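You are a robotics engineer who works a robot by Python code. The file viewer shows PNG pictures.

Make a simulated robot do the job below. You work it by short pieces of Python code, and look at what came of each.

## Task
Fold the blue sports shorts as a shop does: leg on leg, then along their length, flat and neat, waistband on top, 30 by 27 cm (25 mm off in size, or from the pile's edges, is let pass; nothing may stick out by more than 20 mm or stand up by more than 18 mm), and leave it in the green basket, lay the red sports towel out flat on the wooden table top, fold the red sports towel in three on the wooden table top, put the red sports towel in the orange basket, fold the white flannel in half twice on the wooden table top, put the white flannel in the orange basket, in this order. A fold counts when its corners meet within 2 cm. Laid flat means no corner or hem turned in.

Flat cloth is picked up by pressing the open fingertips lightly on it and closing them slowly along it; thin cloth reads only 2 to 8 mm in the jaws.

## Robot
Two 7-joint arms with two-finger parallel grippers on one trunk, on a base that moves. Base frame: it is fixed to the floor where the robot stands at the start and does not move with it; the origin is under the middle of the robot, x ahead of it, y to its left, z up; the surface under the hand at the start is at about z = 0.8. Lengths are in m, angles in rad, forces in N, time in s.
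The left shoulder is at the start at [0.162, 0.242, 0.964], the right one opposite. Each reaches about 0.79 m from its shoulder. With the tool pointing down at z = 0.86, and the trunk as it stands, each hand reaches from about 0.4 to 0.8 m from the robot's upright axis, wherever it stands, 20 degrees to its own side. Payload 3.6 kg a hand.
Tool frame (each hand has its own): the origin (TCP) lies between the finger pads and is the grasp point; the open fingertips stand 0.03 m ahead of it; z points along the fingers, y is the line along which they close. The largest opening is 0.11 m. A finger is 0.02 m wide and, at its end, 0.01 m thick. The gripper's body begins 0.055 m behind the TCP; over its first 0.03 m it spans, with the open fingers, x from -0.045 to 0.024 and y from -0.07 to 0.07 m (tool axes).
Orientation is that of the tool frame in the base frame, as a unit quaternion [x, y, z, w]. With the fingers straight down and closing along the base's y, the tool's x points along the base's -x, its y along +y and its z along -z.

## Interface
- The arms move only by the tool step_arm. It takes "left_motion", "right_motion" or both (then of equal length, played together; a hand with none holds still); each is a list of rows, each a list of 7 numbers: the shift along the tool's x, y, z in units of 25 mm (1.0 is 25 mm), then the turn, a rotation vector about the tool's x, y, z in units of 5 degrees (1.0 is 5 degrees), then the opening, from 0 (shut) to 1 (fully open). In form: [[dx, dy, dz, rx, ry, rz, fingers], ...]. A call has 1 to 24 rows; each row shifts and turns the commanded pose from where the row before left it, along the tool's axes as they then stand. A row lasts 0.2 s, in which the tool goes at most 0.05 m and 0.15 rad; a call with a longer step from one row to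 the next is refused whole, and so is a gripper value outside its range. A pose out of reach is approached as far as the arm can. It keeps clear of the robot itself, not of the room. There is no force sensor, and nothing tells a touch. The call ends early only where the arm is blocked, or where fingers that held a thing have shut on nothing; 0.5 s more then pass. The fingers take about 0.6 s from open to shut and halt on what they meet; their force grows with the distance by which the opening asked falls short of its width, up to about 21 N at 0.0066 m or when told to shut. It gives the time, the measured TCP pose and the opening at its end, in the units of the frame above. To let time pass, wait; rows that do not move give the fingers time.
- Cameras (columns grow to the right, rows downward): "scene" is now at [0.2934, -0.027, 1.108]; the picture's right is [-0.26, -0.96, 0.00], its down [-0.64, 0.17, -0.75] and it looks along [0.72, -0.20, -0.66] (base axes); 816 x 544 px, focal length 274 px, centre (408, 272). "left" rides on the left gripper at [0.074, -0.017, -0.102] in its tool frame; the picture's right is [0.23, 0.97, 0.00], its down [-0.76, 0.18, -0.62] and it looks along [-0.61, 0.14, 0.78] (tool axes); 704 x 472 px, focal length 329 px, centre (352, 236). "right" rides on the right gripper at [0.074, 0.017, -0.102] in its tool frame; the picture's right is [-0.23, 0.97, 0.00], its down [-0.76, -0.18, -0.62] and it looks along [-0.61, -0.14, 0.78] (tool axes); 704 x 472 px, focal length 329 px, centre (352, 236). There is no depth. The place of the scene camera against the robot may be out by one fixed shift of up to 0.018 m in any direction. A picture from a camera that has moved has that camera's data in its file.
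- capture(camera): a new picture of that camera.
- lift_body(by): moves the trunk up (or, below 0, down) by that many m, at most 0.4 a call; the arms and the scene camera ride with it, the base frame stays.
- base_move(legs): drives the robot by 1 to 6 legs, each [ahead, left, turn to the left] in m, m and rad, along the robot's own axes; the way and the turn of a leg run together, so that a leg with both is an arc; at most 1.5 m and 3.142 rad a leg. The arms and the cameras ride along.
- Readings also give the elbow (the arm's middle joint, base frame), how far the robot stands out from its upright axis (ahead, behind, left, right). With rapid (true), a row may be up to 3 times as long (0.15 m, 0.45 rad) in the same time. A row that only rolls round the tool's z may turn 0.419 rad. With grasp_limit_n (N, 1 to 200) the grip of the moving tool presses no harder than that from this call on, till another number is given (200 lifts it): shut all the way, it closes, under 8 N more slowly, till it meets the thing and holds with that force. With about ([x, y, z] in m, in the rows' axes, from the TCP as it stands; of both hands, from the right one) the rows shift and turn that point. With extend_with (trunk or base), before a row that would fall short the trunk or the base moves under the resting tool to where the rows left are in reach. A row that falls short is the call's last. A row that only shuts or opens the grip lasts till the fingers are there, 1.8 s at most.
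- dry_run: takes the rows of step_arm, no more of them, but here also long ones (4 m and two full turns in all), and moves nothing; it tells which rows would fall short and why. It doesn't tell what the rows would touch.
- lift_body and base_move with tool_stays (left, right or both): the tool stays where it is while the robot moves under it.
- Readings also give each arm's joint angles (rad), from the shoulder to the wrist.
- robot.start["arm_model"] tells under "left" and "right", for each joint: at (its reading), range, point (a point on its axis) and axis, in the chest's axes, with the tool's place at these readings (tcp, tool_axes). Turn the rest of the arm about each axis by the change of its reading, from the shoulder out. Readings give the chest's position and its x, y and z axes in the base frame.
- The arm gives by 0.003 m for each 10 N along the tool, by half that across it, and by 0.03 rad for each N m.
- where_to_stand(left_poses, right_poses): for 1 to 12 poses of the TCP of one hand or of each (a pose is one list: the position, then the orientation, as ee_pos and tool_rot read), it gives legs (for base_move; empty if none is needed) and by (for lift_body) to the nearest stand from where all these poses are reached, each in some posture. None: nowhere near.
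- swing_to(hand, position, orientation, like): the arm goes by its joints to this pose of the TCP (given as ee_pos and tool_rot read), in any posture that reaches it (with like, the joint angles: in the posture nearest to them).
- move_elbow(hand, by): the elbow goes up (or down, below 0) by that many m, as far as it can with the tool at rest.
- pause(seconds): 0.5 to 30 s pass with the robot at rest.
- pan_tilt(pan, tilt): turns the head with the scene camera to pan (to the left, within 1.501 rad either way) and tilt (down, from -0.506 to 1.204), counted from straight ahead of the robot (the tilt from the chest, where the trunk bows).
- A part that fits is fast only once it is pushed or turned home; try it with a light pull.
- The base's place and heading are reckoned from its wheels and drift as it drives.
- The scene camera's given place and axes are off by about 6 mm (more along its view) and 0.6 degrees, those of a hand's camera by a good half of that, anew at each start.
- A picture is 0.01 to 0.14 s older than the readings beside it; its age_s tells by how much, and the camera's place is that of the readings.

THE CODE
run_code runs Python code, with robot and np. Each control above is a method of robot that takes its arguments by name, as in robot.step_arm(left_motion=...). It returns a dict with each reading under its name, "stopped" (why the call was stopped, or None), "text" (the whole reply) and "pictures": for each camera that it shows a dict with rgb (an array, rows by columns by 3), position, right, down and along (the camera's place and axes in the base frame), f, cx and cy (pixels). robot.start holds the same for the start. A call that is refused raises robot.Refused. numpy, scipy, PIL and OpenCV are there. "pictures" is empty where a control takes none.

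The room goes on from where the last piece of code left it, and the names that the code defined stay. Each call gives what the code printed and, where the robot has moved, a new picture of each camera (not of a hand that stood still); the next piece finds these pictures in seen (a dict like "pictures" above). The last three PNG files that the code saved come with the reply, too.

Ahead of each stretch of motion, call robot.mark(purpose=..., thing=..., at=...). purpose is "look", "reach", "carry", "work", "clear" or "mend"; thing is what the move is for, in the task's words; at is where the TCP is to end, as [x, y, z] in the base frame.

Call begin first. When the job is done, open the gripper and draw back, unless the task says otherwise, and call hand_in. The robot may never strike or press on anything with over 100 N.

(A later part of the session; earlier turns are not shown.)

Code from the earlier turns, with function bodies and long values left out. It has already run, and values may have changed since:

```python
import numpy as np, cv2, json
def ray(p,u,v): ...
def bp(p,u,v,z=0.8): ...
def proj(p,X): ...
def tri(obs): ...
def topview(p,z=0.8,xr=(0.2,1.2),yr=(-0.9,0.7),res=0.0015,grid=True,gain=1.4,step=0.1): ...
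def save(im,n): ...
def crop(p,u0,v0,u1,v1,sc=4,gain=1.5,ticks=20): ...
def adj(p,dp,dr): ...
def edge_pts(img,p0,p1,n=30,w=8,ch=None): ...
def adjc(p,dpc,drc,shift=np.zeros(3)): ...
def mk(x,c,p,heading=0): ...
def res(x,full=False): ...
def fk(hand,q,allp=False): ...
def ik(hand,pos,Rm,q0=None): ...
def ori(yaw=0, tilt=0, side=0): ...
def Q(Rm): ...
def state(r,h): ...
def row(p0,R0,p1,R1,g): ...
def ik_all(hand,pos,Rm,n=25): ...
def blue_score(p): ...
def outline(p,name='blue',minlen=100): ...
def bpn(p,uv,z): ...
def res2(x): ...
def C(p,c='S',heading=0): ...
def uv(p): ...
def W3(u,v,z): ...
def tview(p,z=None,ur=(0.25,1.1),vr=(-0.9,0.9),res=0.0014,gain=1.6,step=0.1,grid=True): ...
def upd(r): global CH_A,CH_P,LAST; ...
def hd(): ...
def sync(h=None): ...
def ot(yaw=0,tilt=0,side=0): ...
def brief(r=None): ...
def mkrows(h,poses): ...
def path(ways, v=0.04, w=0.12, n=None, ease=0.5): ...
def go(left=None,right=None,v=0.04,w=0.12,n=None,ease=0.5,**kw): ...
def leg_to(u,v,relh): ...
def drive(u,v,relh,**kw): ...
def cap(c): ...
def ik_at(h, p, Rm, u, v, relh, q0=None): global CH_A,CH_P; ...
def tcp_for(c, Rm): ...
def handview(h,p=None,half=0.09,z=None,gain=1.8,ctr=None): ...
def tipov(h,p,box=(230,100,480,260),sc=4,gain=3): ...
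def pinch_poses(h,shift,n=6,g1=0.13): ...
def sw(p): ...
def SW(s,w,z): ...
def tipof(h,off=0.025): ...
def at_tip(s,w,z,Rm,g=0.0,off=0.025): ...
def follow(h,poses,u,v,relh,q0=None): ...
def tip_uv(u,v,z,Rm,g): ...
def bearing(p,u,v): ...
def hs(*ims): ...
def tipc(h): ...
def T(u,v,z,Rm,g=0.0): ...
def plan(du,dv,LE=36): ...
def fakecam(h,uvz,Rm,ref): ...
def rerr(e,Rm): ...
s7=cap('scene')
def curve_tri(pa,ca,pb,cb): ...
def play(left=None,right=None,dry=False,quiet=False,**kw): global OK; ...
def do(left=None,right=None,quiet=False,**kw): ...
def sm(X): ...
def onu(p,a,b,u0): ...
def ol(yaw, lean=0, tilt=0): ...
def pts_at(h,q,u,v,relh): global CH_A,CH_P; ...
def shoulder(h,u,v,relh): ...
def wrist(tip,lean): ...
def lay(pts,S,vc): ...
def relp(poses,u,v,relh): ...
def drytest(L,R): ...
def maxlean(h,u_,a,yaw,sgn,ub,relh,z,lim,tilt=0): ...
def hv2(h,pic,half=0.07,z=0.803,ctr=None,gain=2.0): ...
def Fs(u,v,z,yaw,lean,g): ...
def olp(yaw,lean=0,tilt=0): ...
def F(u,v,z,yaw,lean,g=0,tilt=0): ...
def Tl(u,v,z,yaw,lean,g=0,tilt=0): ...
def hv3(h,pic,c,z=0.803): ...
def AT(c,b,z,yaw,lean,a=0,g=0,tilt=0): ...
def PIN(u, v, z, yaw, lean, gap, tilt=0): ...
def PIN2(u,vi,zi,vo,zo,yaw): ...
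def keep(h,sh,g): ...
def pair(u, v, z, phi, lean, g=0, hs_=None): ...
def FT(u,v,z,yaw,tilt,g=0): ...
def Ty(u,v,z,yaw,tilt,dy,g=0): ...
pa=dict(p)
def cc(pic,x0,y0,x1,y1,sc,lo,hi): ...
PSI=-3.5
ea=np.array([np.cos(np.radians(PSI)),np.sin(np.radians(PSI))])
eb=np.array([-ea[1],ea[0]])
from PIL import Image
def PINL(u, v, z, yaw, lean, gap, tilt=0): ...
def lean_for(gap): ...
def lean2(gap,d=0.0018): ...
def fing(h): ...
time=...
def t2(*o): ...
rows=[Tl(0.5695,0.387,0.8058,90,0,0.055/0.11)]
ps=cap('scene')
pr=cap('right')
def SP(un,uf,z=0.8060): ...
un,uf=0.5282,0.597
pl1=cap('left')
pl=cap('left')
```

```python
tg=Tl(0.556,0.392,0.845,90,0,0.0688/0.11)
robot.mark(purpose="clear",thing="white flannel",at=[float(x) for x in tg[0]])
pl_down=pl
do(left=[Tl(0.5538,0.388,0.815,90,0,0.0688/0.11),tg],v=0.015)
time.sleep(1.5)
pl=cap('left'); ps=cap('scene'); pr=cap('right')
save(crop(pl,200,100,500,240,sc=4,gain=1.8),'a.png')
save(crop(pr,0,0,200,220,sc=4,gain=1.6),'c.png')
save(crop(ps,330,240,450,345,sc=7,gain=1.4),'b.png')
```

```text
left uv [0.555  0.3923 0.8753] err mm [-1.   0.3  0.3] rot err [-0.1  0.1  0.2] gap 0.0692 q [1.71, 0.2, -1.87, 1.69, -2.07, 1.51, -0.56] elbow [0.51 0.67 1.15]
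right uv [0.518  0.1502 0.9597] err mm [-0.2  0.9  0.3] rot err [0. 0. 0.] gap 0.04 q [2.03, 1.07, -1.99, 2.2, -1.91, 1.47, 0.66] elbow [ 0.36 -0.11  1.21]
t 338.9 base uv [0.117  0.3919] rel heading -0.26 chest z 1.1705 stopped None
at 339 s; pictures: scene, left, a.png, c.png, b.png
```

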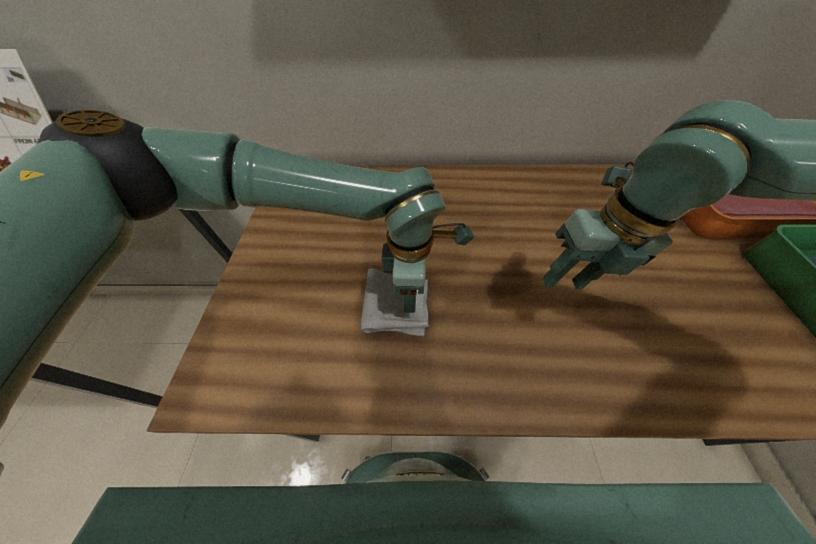

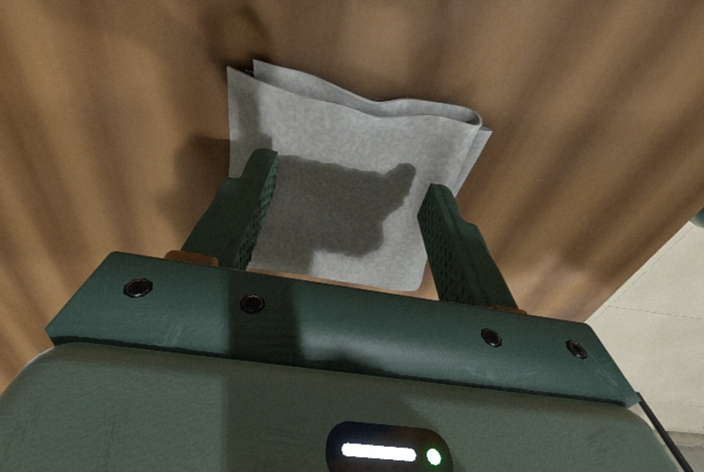

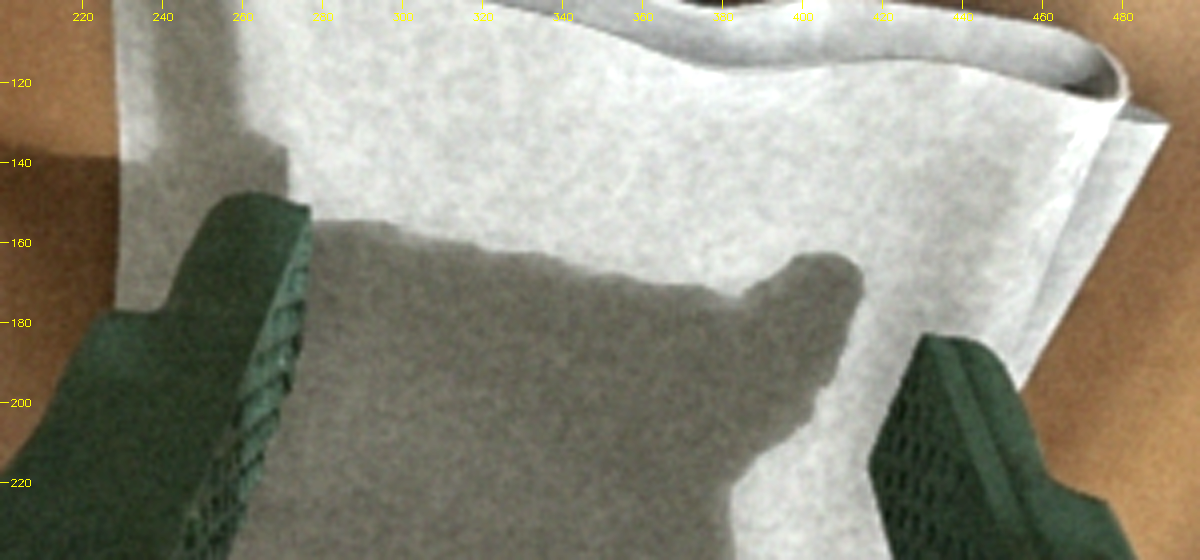

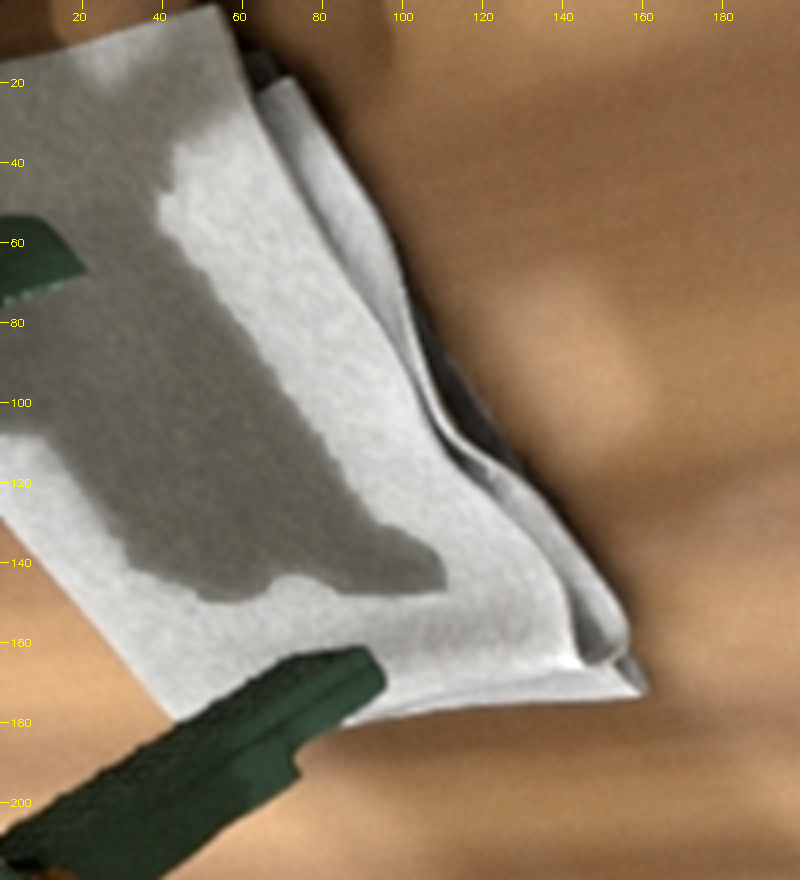

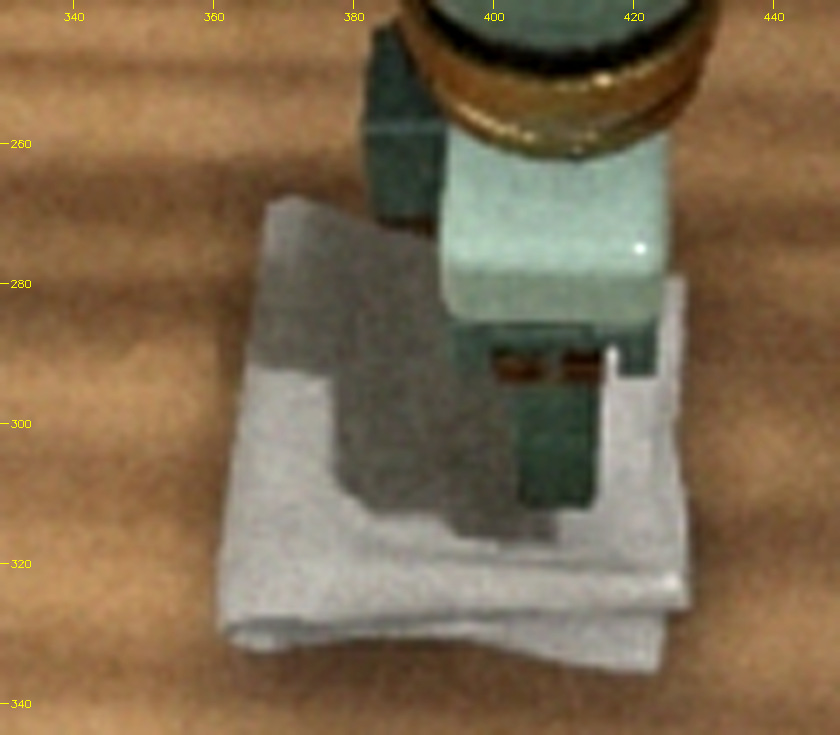

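```python
save(hs(crop(pl,215,45,275,105,sc=10,gain=2.5,ticks=10),crop(pr,40,0,100,60,sc=10,gain=2.5,ticks=10)),'a.png')
print('top',t2((pl,227,66),(pr,54,0.5)))
print('3rd',t2((pl,253.5,59),(pr,71.5,18.5)))
print('near top',t2((pl,481,121),(pr,155,161)),'near bottom',t2((pl,491.5,130.5),(pr,161,172.5)))
```

```text
top (array([0.6215, 0.3585, 0.811 ]), [array([-6.6,  0.7]), array([4.8, 4.3])])
3rd (array([0.6096, 0.3532, 0.8121]), [array([-7.2,  0.4]), array([4.7, 4.6])])
near top (array([0.5023, 0.3585, 0.8185]), [array([-6.9, -3. ]), array([0.7, 4. ])]) near bottom (array([0.4912, 0.3637, 0.814 ]), [array([-3. , -1.4]), array([0.3, 1.7])])
at 339 s; pictures: a.png
```

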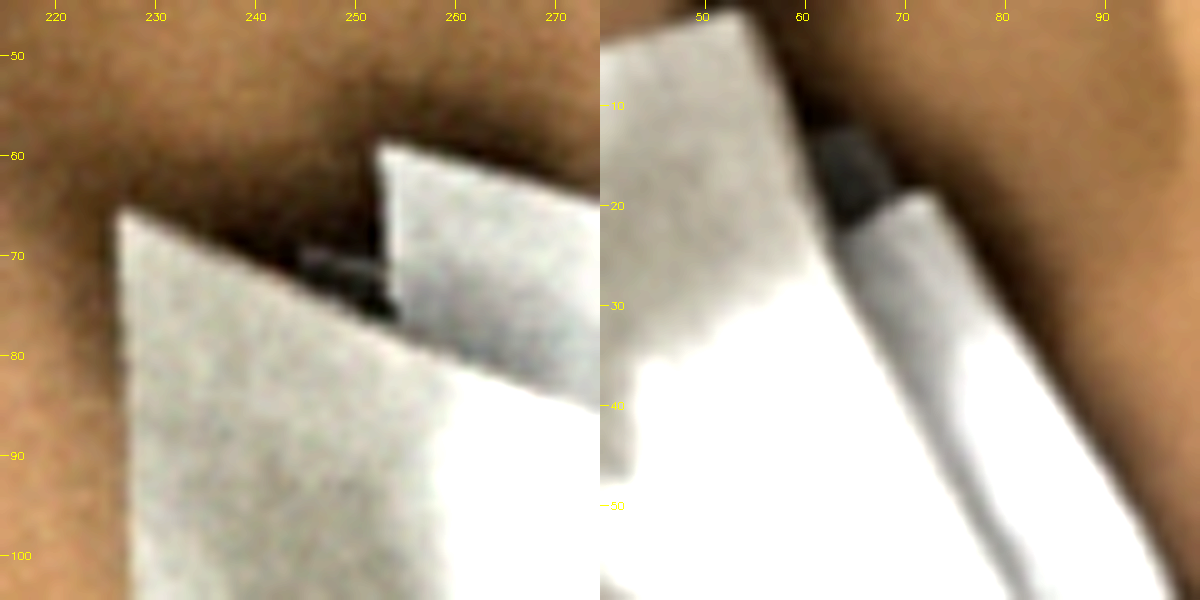

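```python
A=t2((pl,226.3,65.5),(pr,53.8,0.5))[0]; B=t2((pl,252.5,58.8),(pr,72.3,18.3))[0]; C=t2((pl,244.5,69.3),(pr,65.8,12.2))[0]
D=C+np.array([-0.0086,0.0056,0.002])
print(A,B,C,D)
import itertools
for (n1,a),(n2,b) in itertools.combinations([('top',A),('3rd',B),('bottom',C),('2nd',D)],2):
    print(n1,n2,round(np.linalg.norm((a-b)[:2])*1000,1),round(np.linalg.norm(a-b)*1000,1))
```

```text
[0.6216 0.3582 0.8115] [0.6099 0.3533 0.8114] [0.6146 0.3594 0.8071] [0.606  0.365  0.8091]
top 3rd 12.7 12.7
top bottom 7.1 8.4
top 2nd 17.0 17.2
3rd bottom 7.7 8.8
3rd 2nd 12.3 12.5
bottom 2nd 10.3 10.5
at 339 s; pictures: none, as the robot has not moved
```

```python
cands=[]
for k,vv in list(globals().items()):
    if isinstance(vv,dict) and 'rgb' in vv and 'position' in vv:
        cands.append((k,vv['rgb'].shape,np.round(uv(np.array(vv['position'])),2).tolist()))
print(cands)
p0=robot.start['pictures']['scene']
print(uv(np.array(p0['position'])))
save(tview(p0,0.802,(0.33,0.8),(0.25,0.8),res=0.0007,step=0.05,gain=1.3),'a.png')
```

```text
[('R_', (472, 704, 3), [0.33, -0.06, 1.22]), ('L_', (472, 704, 3), [0.26, 0.21, 1.21]), ('Sr', (544, 816, 3), [0.26, -0.0, 1.1]), ('Sl', (544, 816, 3), [0.26, 0.13, 1.1]), ('Sd', (544, 816, 3), [0.24, 0.09, 1.07]), ('Sd2', (544, 816, 3), [0.14, 0.05, 1.28]), ('S2', (544, 816, 3), [0.19, 0.04, 1.33]), ('L2', (472, 704, 3), [0.26, 0.21, 1.41]), ('R2', (472, 704, 3), [0.33, -0.06, 1.42]), ('s1', (544, 816, 3), [0.4, 0.02, 1.3]), ('l1', (472, 704, 3), [0.86, 0.22, 0.93]), ('r1', (472, 704, 3), [0.74, -0.14, 0.95]), ('s1b', (544, 816, 3), [0.4, 0.02, 1.3]), ('l2', (472, 704, 3), [0.87, 0.21, 0.89]), ('r2', (472, 704, 3), [0.75, -0.15, 0.91]), ('l3', (472, 704, 3), [0.51, -0.39, 1.1]), ('r3', (472, 704, 3), [0.39, -0.52, 0.94]), ('pl', (472, 704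, 3), [0.57, 0.32, 0.98]), ('pr', (472, 704, 3), [0.59, 0.12, 1.05]), ('s2', (544, 816, 3), [0.22, -0.06, 1.3]), ('l4', (472, 704, 3), [0.46, 0.21, 1.15]), ('r4', (472, 704, 3), [0.49, -0.12, 1.05]), ('s3', (544, 816, 3), [0.22, -0.06, 1.31]), ('l5', (472, 704, 3), [0.31, 0.25, 0.93]), ('r5', (472, 704, 3), [0.39, -0.09, 0.91]), ('l6', (472, 704, 3), [0.29, 0.27, 1.03]), ('r6', (472, 704, 3), [0.35, -0.09, 1.02]), ('s4', (544, 816, 3), [0.22, -0.06, 1.31]), ('l7', (472, 704, 3), [0.55, 0.05, 1.01]), ('r7', (472, 704, 3), [0.35, -0.06, 1.02]), ('s5', (544, 816, 3), [0.22, -0.47, 1.3]), ('r8', (472, 704, 3), [0.34, -0.16, 1.24]), ('l8', (472, 704, 3), [0.54, -0.2, 1.24]), ('r9', (472, 704, 3), [0.33, -0.39, 1.02]), ('s6', (544, 816, 3), [0.22, -0.47, 1.3]), ('l9', (472, 704, 3), [0.49, -0.21, 1.13]), ('lA', (472, 704, 3), [0.5, -0.34, 1.11]), ('rA', (472, 704, 3), [0.37, -0.38, 0.96]), ('r10', (472, 704, 3), [0.37, -0.42, 1.15]), ('s7', (544, 816, 3), [0.2, 0.42, 1.3]), ('l11', (472, 704, 3), [0.43, 0.64, 1.16]), ('r11', (472, 704, 3), [0.35, 0.43, 1.15]), ('l12', (472, 704, 3), [0.52, 0.63, 1.11]), ('r12', (472, 704, 3), [0.34, 0.47, 1.09]), ('p_s0', (544, 816, 3), [0.2, 0.42, 1.3]), ('pl2', (472, 704, 3), [0.51, 0.71, 1.0]), ('pl3', (472, 704, 3), [0.48, 0.68, 1.12]), ('pic', (472, 704, 3), [0.48, -0.01, 0.98]), ('pa', (544, 816, 3), [0.27, 0.55, 1.3]), ('ps', (544, 816, 3), [0.28, 0.4, 1.3]), ('pl1', (472, 704, 3), [0.57, 0.31, 0.94]), ('pl0', (472, 704, 3), [0.66, 0.61, 0.93]), ('pl_down', (472, 704, 3), [0.57, 0.31, 0.94])]
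[0.28550476 0.07279829 1.108     ]
at 339 s; pictures: a.png
```

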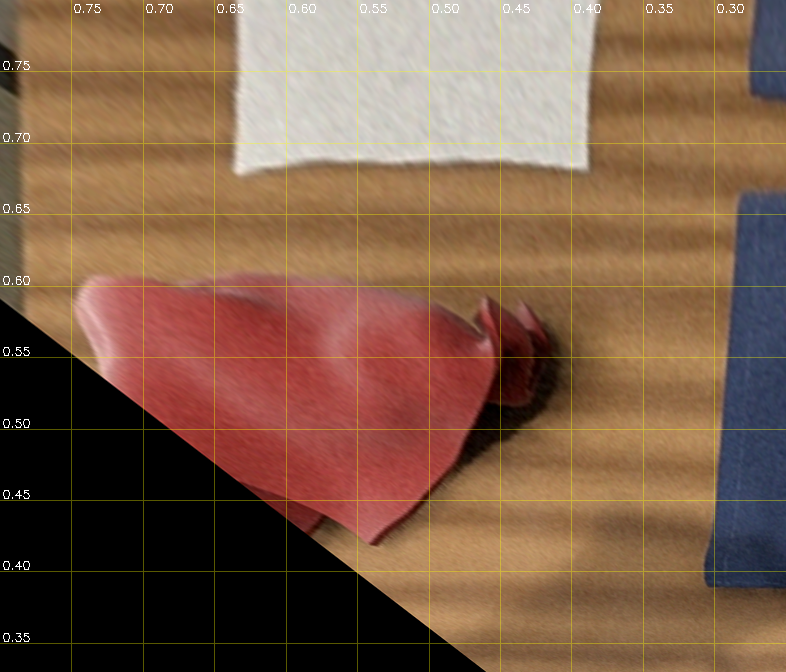

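```python
save(hs(tview(p0,0.802,(0.62,1.0),(0.33,0.7),res=0.0007,step=0.05,gain=1.2),tview(s7,0.802,(0.62,1.0),(0.33,0.7),res=0.0007,step=0.05,gain=1.2)),'a.png')
save(tview(pa,0.802,(0.33,1.0),(0.25,0.8),res=0.0008,step=0.05,gain=1.2),'b.png')
```

```text
at 339 s; pictures: a.png, b.png
```

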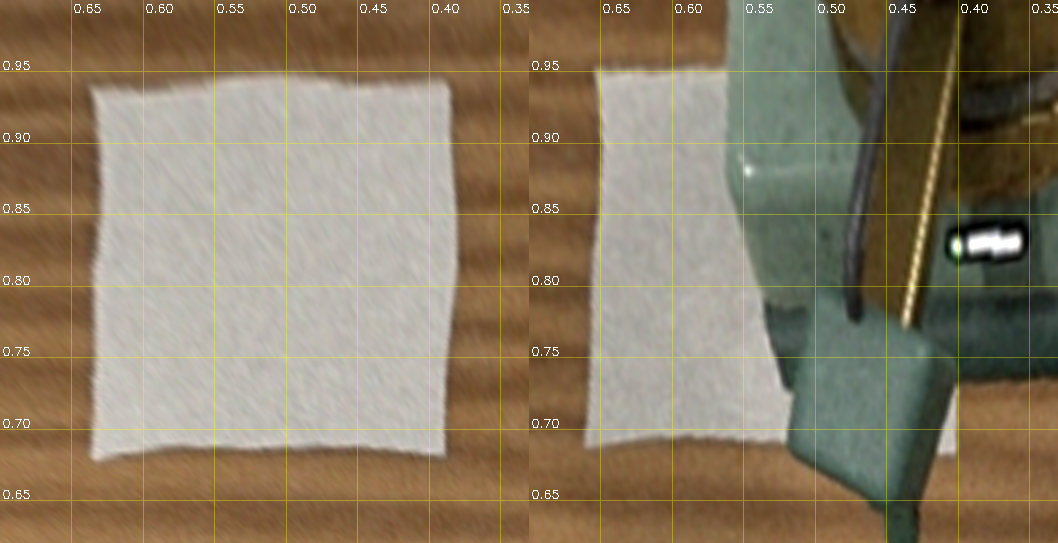

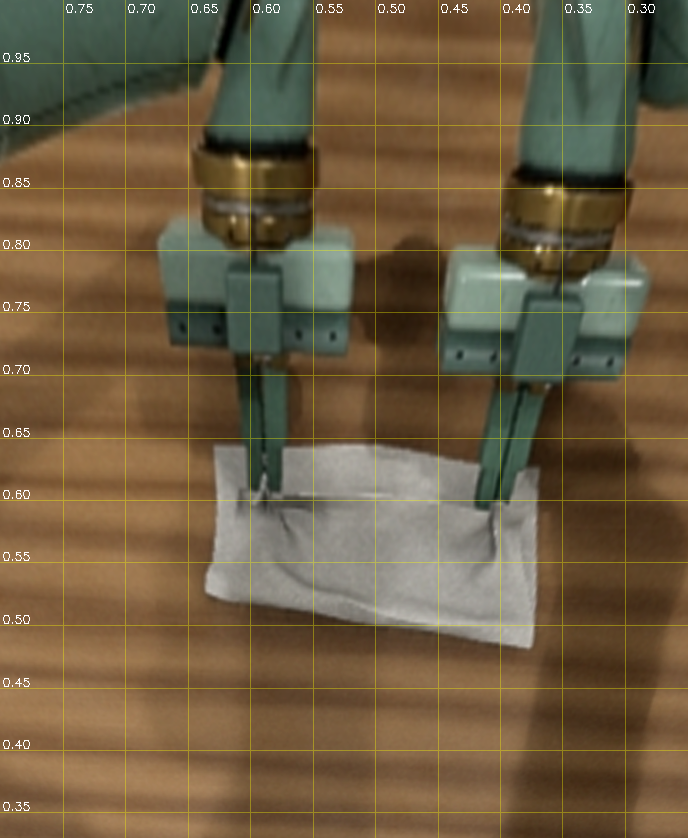

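```python
for px in [(367.5,272),(364,300),(361,325)]: print(uv(bp(ps,*px,0.812)))
print(uv(bp(pl,420,290,0.805)),uv(bp(pl,250,272,0.805)),uv(bp(pl,330,281,0.808)))
print('other table corner',uv(bp(ps,168,153,0.8)),uv(bp(ps,90,198,0.8)))
PSI_old=PSI
hovR=PINL(0.563,0.457,0.845,-180,-4,0.052)
parkL=Tl(0.53,0.70,0.93,170,-12,0.36)
Lp=[Tl(0.552,0.45,0.895,105,-3,0.55),Tl(0.54,0.58,0.925,140,-8,0.45),parkL]
Rp=[Tl(0.53,0.22,0.925,-180,5,0.4),Tl(0.55,0.36,0.90,-180,0,0.45),hovR]
go(left=Lp,right=Rp,dry=True); print(OK)
go(right=Rp+[PINL(0.563,0.457,0.804,-180,-4,0.052),PINL(0.563,0.457,0.804,-180,-10,0.006),Tl(0.563,0.42,0.90,-180,-10),Tl(0.56,0.30,1.0,-180,-5)],left=Lp+[parkL]*4,dry=True); print(OK)
```

```text
[0.62869344 0.49034756 0.812     ]
[0.55867708 0.49232184 0.812     ]
[0.50368608 0.49363085 0.812     ]
[0.48546437 0.49151075 0.805     ] [0.61201892 0.4941575  0.805     ] [0.55420216 0.49038689 0.808     ]
other table corner [1.13361993 1.18911285 0.8       ] [0.91158652 1.30099683 0.8       ]
True
True
at 339 s; pictures: scene
```

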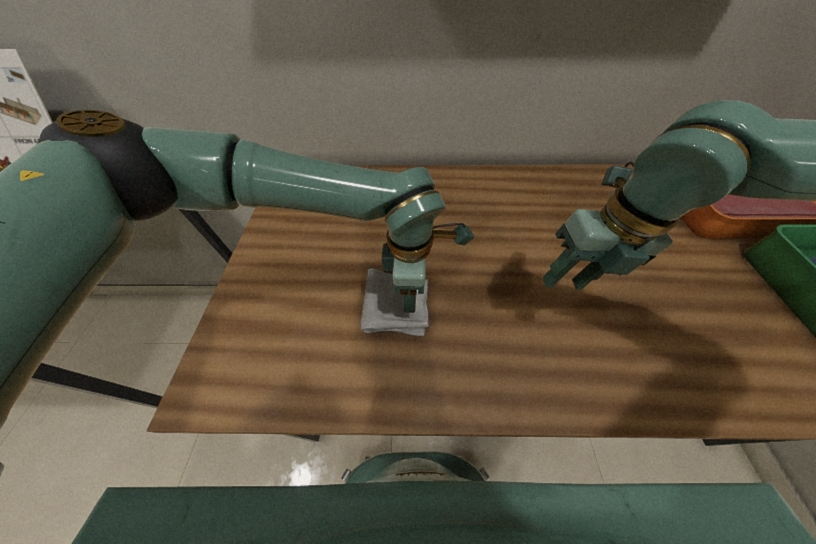

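```python
hovR=PINL(0.561,0.456,0.838,-180,-4,0.052)
Rp[-1]=hovR
robot.mark(purpose="reach",thing="white flannel",at=[float(x) for x in hovR[0]])
do(left=Lp,right=Rp,v=0.035,w=0.13)
pl=cap('left'); ps=cap('scene'); pr=cap('right')
save(tview(pr,0.808,(0.46,0.68),(0.32,0.55),res=0.0003,step=0.05,gain=1.5),'a.png')
```

```text
left uv [0.5294 0.7067 0.9589] err mm [-0.9  0.4 -0.4] rot err [-0.2  0.1  0.1] gap 0.0412 q [1.77, 1.32, -1.69, 2.08, -1.92, 1.62, 0.04] elbow [0.31 0.93 1.17]
right uv [0.5623 0.4849 0.8664] err mm [-0.4  0.9  0.3] rot err [-0.2 -0.1 -0. ] gap 0.053 q [1.71, -0.19, -1.94, 1.26, -1.94, 1.54, 1.04] elbow [0.5  0.23 1.15]
t 342.0 base uv [0.117  0.3919] rel heading -0.26 chest z 1.1713 stopped None
at 342 s; pictures: scene, right, left, a.png
```

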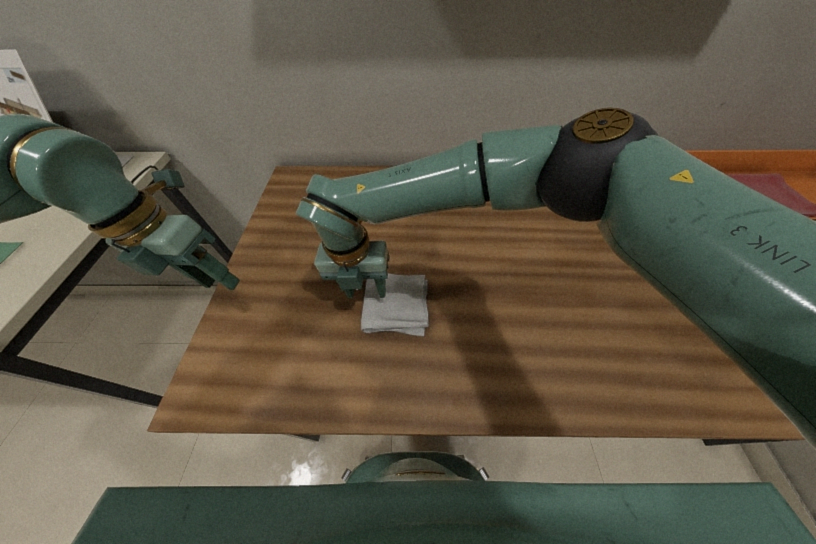

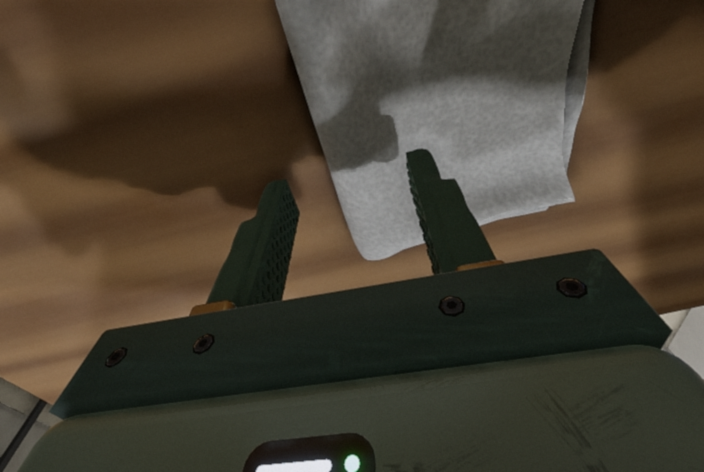

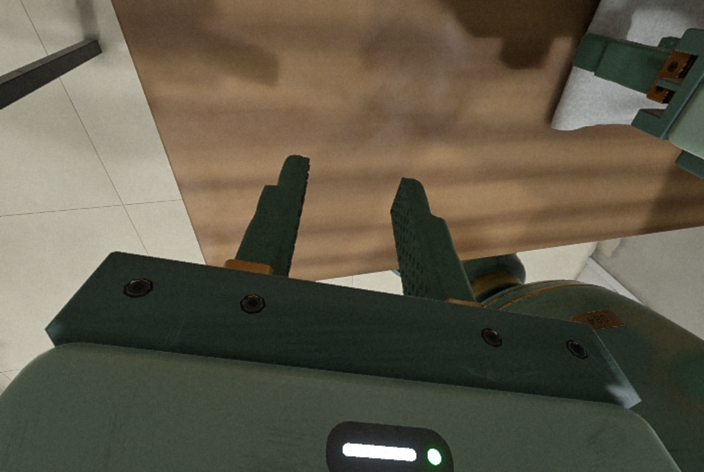

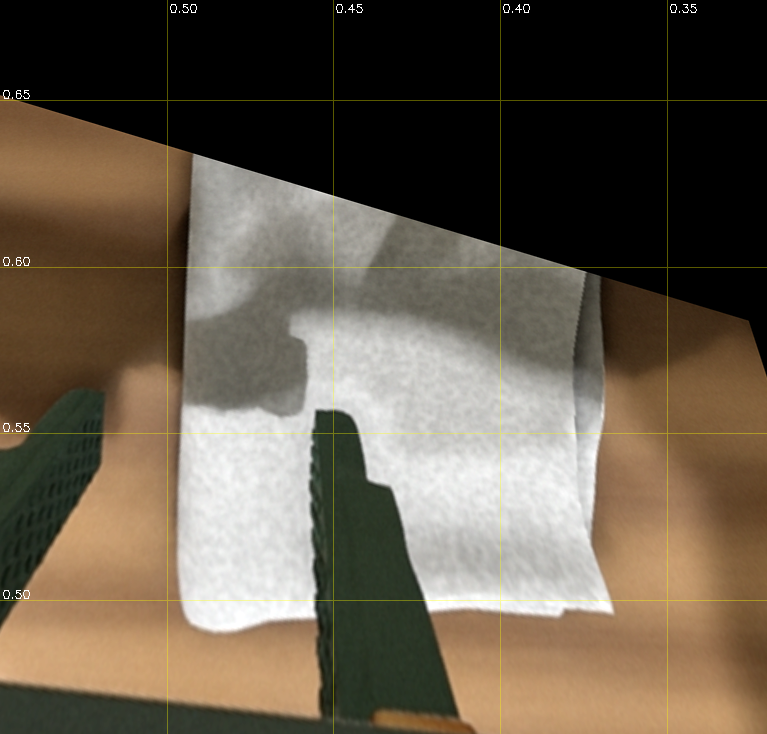

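```python
tg=PINL(0.562,0.461,0.8052,-180,-3.5,0.050)
robot.mark(purpose="reach",thing="white flannel",at=[float(x) for x in tg[0]])
do(right=[PINL(0.562,0.461,0.818,-180,-3.5,0.050),tg],v=0.012)
ps=cap('scene'); pr=cap('right'); pl=cap('left')
save(crop(ps,320,240,450,345,sc=7,gain=1.6),'b.png')
save(crop(pl,480,0,704,180,sc=4,gain=2.2),'c.png')
```

```text
left uv [0.5295 0.7067 0.959 ] err mm [-0.8  0.5 -0.3] rot err [-0.1  0.1  0.1] gap 0.0412 q [1.77, 1.32, -1.69, 2.08, -1.92, 1.62, 0.04] elbow [0.31 0.93 1.17]
right uv [0.5636 0.489  0.8335] err mm [-0.   1.3 -0.1] rot err [-0.2  0.  -0. ] gap 0.0498 q [1.64, -0.22, -1.96, 1.18, -1.96, 1.49, 1.04] elbow [0.49 0.24 1.13]
t 343.1 base uv [0.117  0.3919] rel heading -0.26 chest z 1.1714 stopped None
at 343 s; pictures: scene, right, b.png, c.png
```

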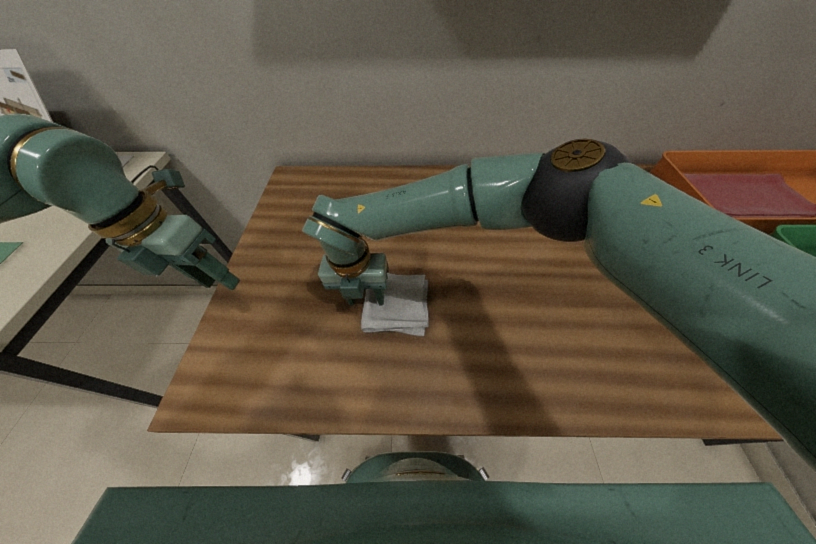

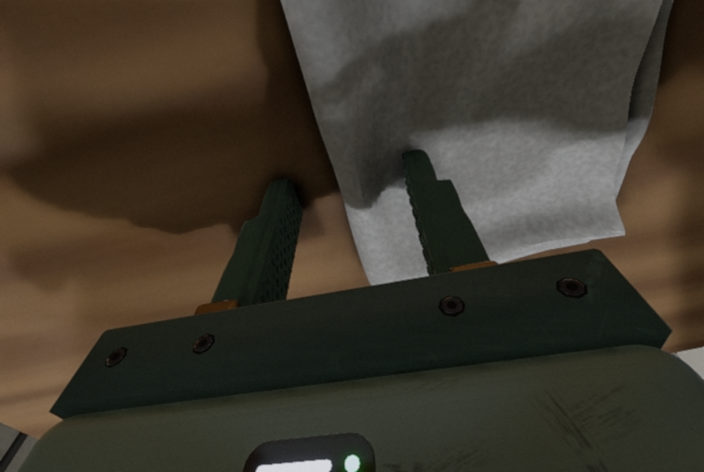

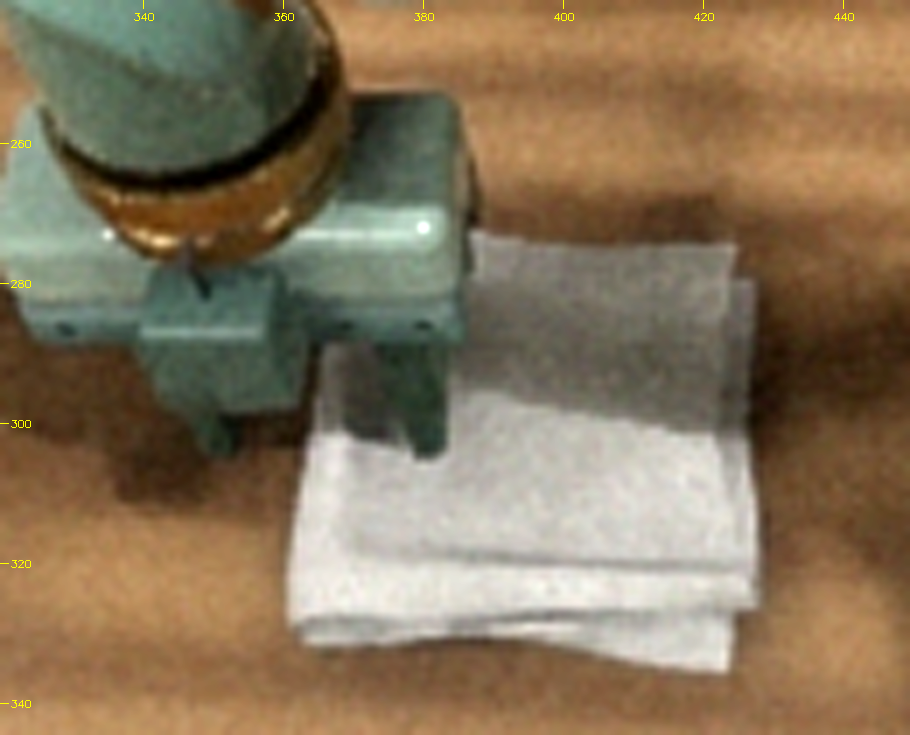

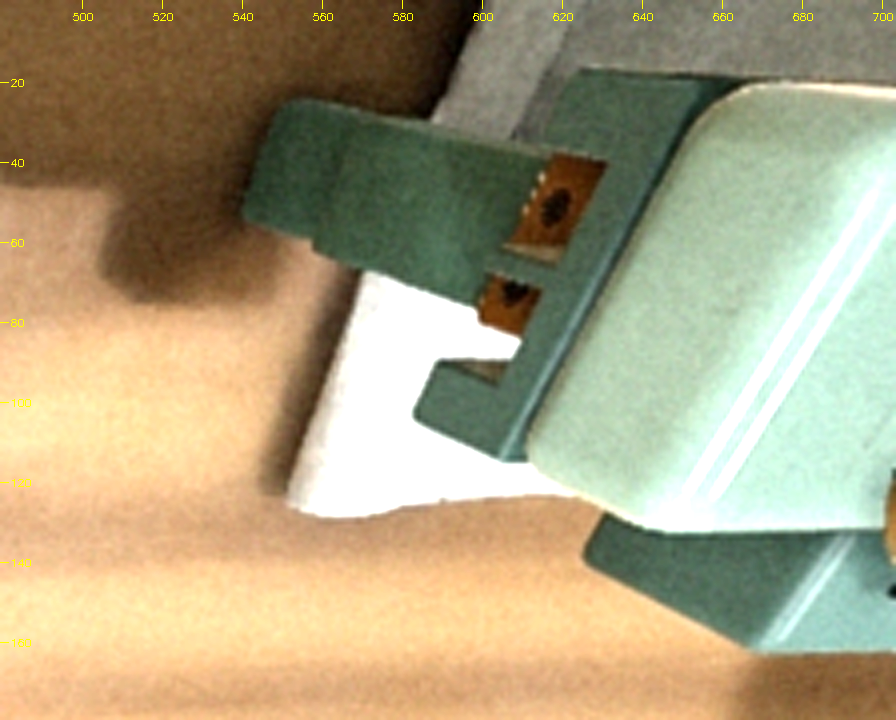

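```python
play(right=[PINL(0.562,0.4605,0.8037,-180,-3.3,0.050),PINL(0.562,0.4605,0.8022,-180,-3.1,0.050)])
```

```text
left uv [0.5294 0.7068 0.959 ] err mm [-1.   0.5 -0.3] rot err [-0.1  0.1  0.1] gap 0.0412 q [1.77, 1.32, -1.69, 2.08, -1.92, 1.62, 0.04] elbow [0.31 0.93 1.17]
right uv [0.5634 0.4887 0.8331] err mm [-0.2  1.6  2.3] rot err [-0.1 -0.1  0.1] gap 0.0498 q [1.64, -0.21, -1.96, 1.2, -1.96, 1.48, 1.05] elbow [0.49 0.24 1.13]
t 343.6 base uv [0.1171 0.3919] rel heading -0.26 chest z 1.1714 stopped None
at 344 s; pictures: scene
```

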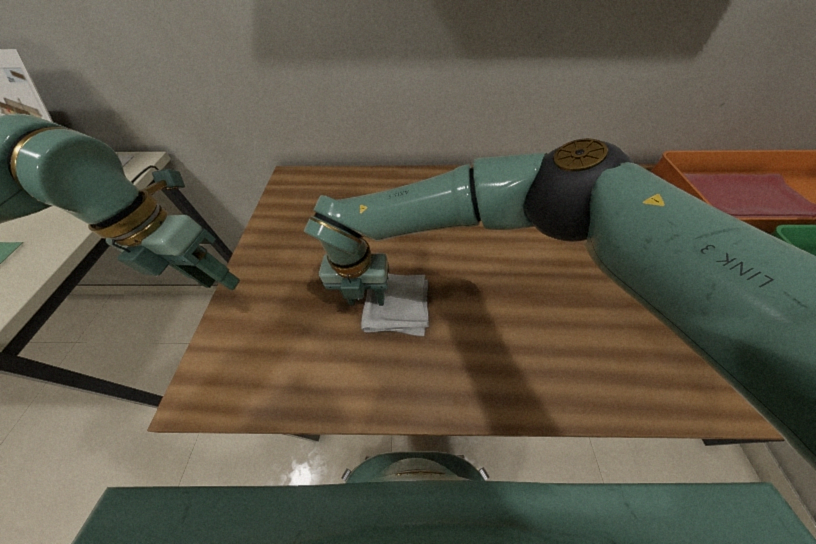

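```python
gaps=[0.045,0.040,0.035,0.031,0.027,0.023,0.019,0.0155]
rows=[PINL(0.562,0.4605,0.8022,-180,lean2(g,0.003),g) for g in gaps]
p1=PINL(0.562,0.4605,0.8024,-180,-8,0.011); p2=PINL(0.562,0.4605,0.8028,-180,-8,0.007)
play(right=rows+[(p1[0],p1[1],0.0),(p2[0],p2[1],0.0),(p2[0],p2[1],0.0)])
ps=cap('scene'); pr=cap('right'); pl=cap('left')
save(crop(ps,320,240,450,345,sc=7,gain=1.6),'b.png')
save(crop(pl,480,0,704,180,sc=4,gain=1.8),'c.png')
```

```text
left uv [0.5294 0.7065 0.9589] err mm [-1.   0.3 -0.4] rot err [-0.1  0.  -0. ] gap 0.0412 q [1.77, 1.32, -1.69, 2.08, -1.92, 1.62, 0.04] elbow [0.31 0.93 1.17]
right uv [0.5624 0.4695 0.8336] err mm [-0.1  1.4  1.6] rot err [ 0.1 -0.  -0.2] gap 0.0116 q [1.66, -0.21, -2.0, 1.21, -1.95, 1.54, 1.02] elbow [0.49 0.24 1.14]
t 345.9 base uv [0.1171 0.3918] rel heading -0.26 chest z 1.1713 stopped None
at 346 s; pictures: scene, right, b.png, c.png
```

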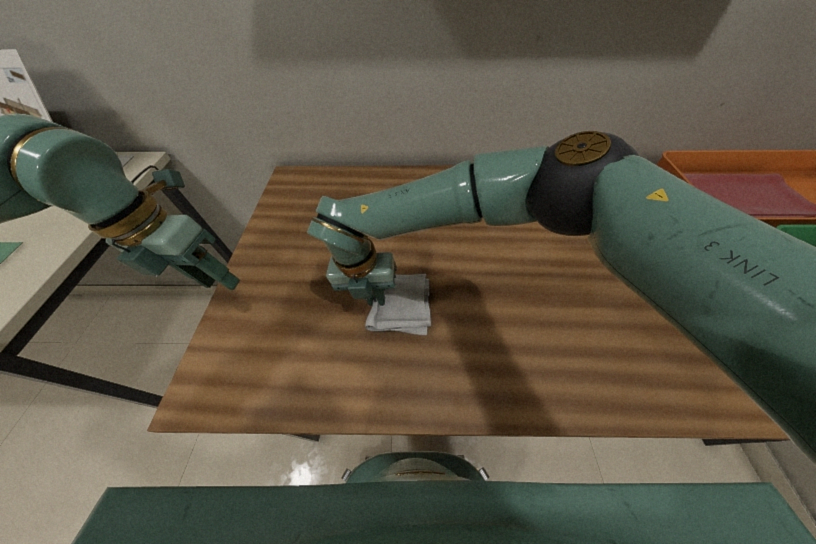

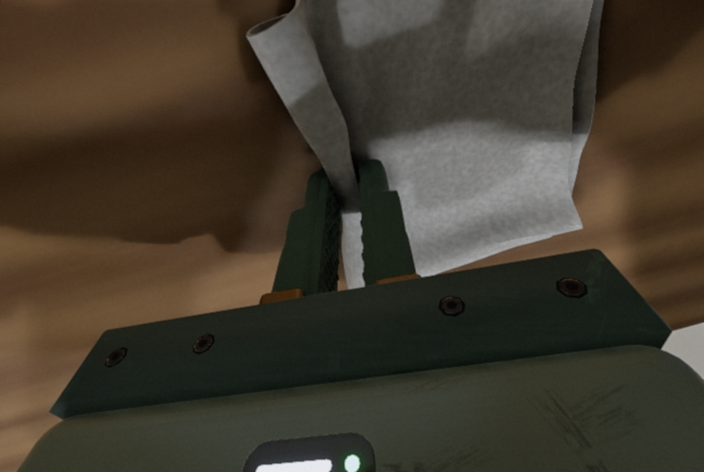

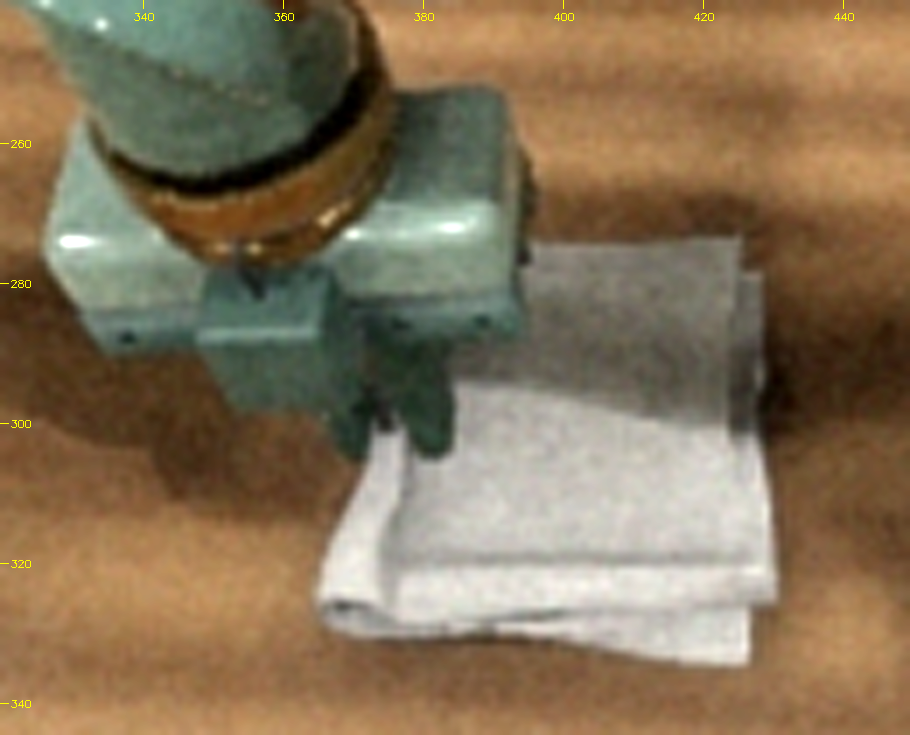

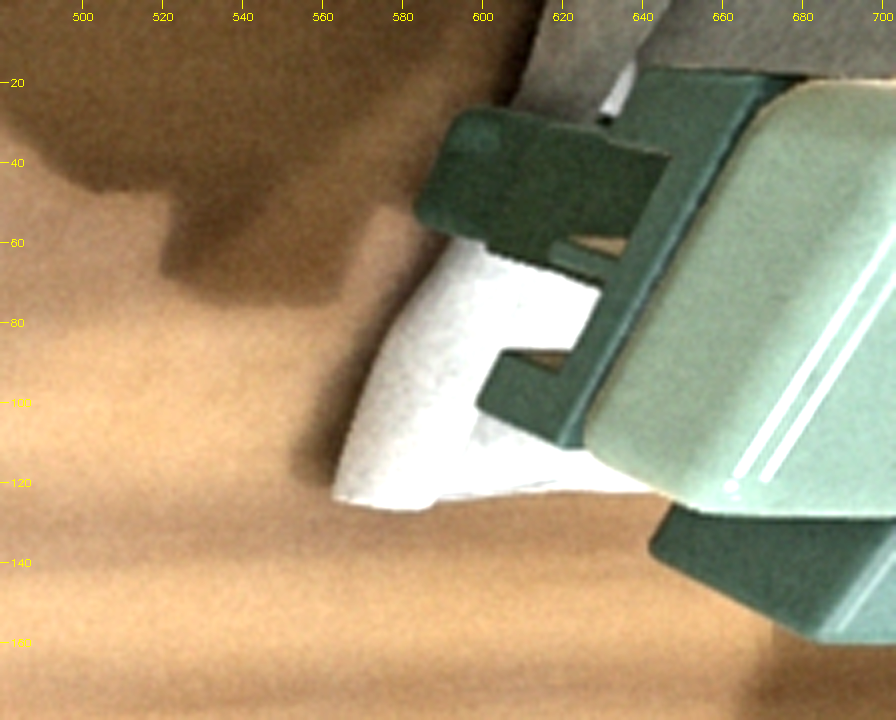

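```python
PSI=0.0
try:
    ea_old,eb_old=ea.copy(),eb.copy()
except Exception as e: print(e)
stand=(0.205,-0.165,0.0)
plan=[Tl(0.825,-0.47,1.02,-180,-8,0,3),Tl(0.84,-0.50,0.94,-180,-10,0,4),Tl(0.84,-0.47,0.89,-180,-15,0,4),Tl(0.84,-0.42,0.835,-180,-20,0,4),Tl(0.84,-0.41,0.822,-180,-20,0,4),Tl(0.84,-0.40,0.85,-180,-20,0.4,4),Tl(0.80,-0.39,0.97,-180,-8,0.4,4)]
rp=relp(plan,*stand)
lift=[Tl(0.562,0.455,0.835,-183.5,-8),Tl(0.565,0.42,0.895,-183.5,-8),Tl(0.60,0.33,0.98,-182,-8)]
for p in rp: print(np.round(uv(p[0]),3))
go(right=lift+rp,dry=True); print(OK)
print(olp(-183.5,-8)); PSI=-3.5; print(olp(-180,-8)); PSI=0.0
```

```text
[0.734 0.088 1.05 ]
[0.748 0.059 0.969]
[0.749 0.092 0.919]
[0.749 0.144 0.863]
[0.749 0.154 0.85 ]
[0.749 0.164 0.878]
[0.709 0.168 1.   ]
True
[[ 0.92027811 -0.38847995 -0.04659965]
 [-0.39117261 -0.9109261  -0.13113972]
 [ 0.00849631  0.13891352 -0.99026807]]
[[ 9.20079181e-01 -3.87920123e-01 -5.45186178e-02]
 [-3.91732436e-01 -9.11125033e-01 -1.28050273e-01]
 [ 1.55885045e-19  1.39173101e-01 -9.90268069e-01]]
at 346 s; pictures: scene
```

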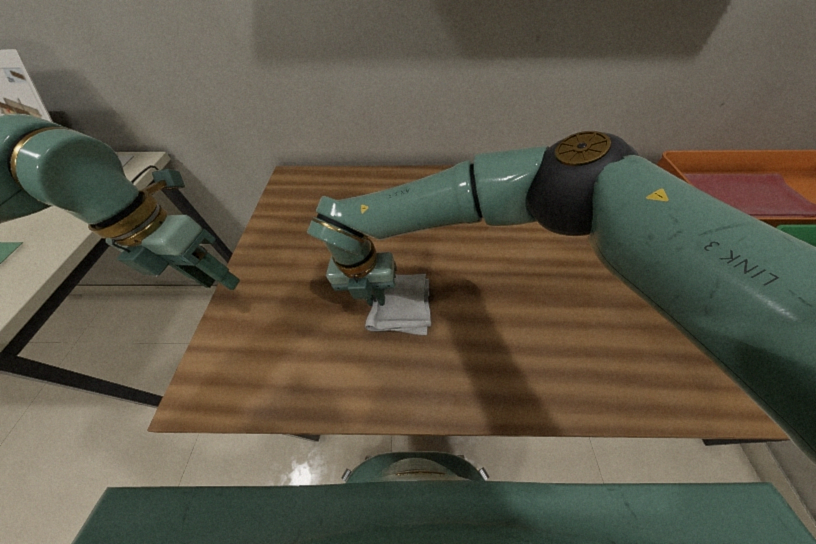

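```python
robot.mark(purpose="carry",thing="white flannel",at=[float(x) for x in plan[4][0]])
do(right=lift[:2],v=0.018,quiet=True)
ps1=cap('scene'); pr1=cap('right')
print(OK)
save(crop(ps1,330,220,470,345,sc=6,gain=1.5),'b.png')
brief()
```

```text
True
left uv [0.5291 0.707  0.9592] err mm [-1.3  0.8 -0.1] rot err [-0.1  0.1  0.1] gap 0.0412 q [1.77, 1.32, -1.69, 2.08, -1.92, 1.62, 0.03] elbow [0.31 0.93 1.17]
right uv [0.5643 0.4249 0.9248] err mm [-0.7  0.7  0.1] rot err [-0.2  0.1 -0.3] gap 0.0112 q [1.88, -0.03, -1.92, 1.49, -1.89, 1.64, 1.03] elbow [0.5  0.18 1.2 ]
t 347.8 base uv [0.117  0.3919] rel heading -0.26 chest z 1.1713 stopped None
at 348 s; pictures: scene, right, b.png
```

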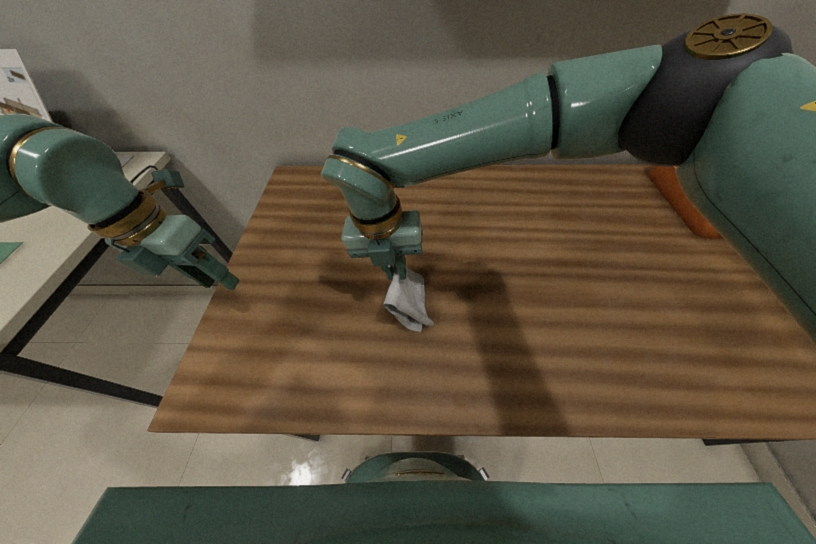

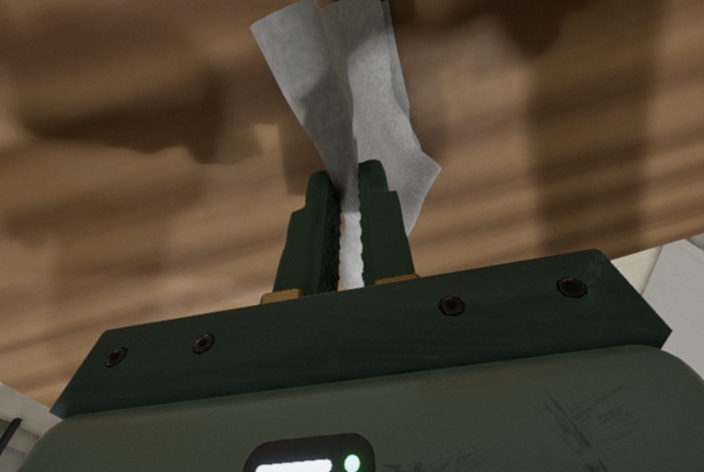

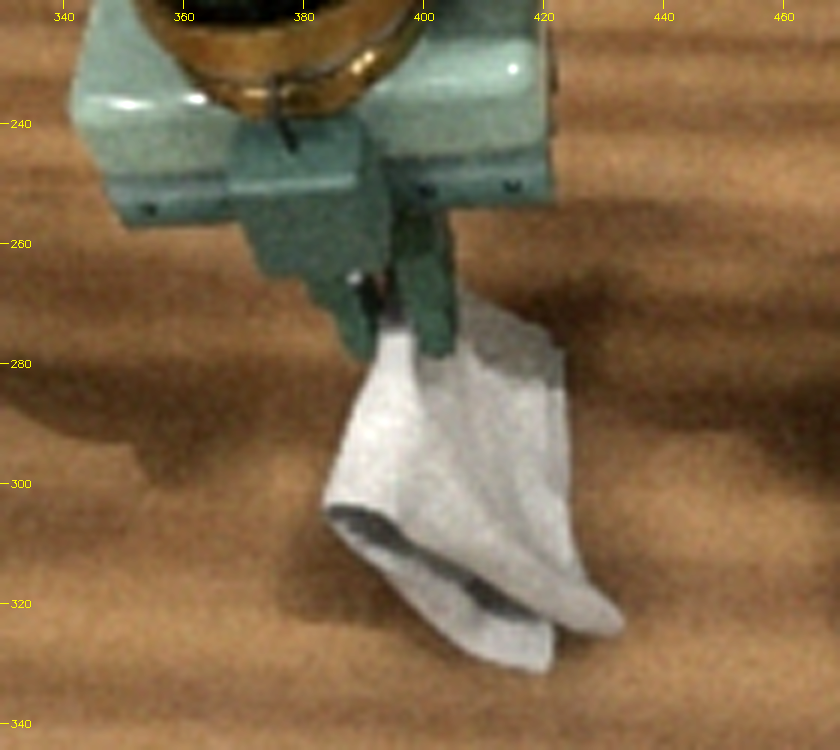

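```python
do(right=[Tl(0.575,0.385,0.945,-183,-8),Tl(0.63,0.27,1.005,-182,-8),rp[0]],v=0.03,quiet=True)
print(OK)
ps1=cap('scene'); pr1=cap('right')
brief()
if OK:
    drive(*stand)
    ps=cap('scene'); pr=cap('right')
    Image.fromarray(ps1['rgb']).save('a.png')
```

```text
True
left uv [0.5292 0.7069 0.9593] err mm [-1.2  0.7 -0. ] rot err [-0.1  0.1  0.1] gap 0.0412 q [1.77, 1.32, -1.69, 2.08, -1.92, 1.62, 0.03] elbow [0.31 0.93 1.17]
right uv [0.7341 0.0889 1.0493] err mm [-0.   0.8 -0.4] rot err [ 0.   0.1 -0. ] gap 0.0112 q [2.13, 0.54, -2.11, 1.15, -1.81, 1.75, -0.05] elbow [0.46 0.01 1.26]
t 351.6 base uv [0.117  0.3919] rel heading -0.26 chest z 1.1713 stopped None
left uv [0.6161 0.1579 0.9594] err mm [0. 0. 0.] rot err [0. 0. 0.] gap 0.0412 q [1.77, 1.32, -1.69, 2.08, -1.92, 1.62, 0.03] elbow [0.39 0.38 1.17]
right uv [ 0.8236 -0.4584  1.0502] err mm [0. 0. 0.] rot err [0. 0. 0.] gap 0.0112 q [2.14, 0.54, -2.11, 1.15, -1.82, 1.75, -0.04] elbow [ 0.55 -0.54  1.27]
t 355.1 base uv [ 0.2042 -0.1599] rel heading -0.03 chest z 1.1713 stopped None
at 355 s; pictures: scene, right, left, a.png
```

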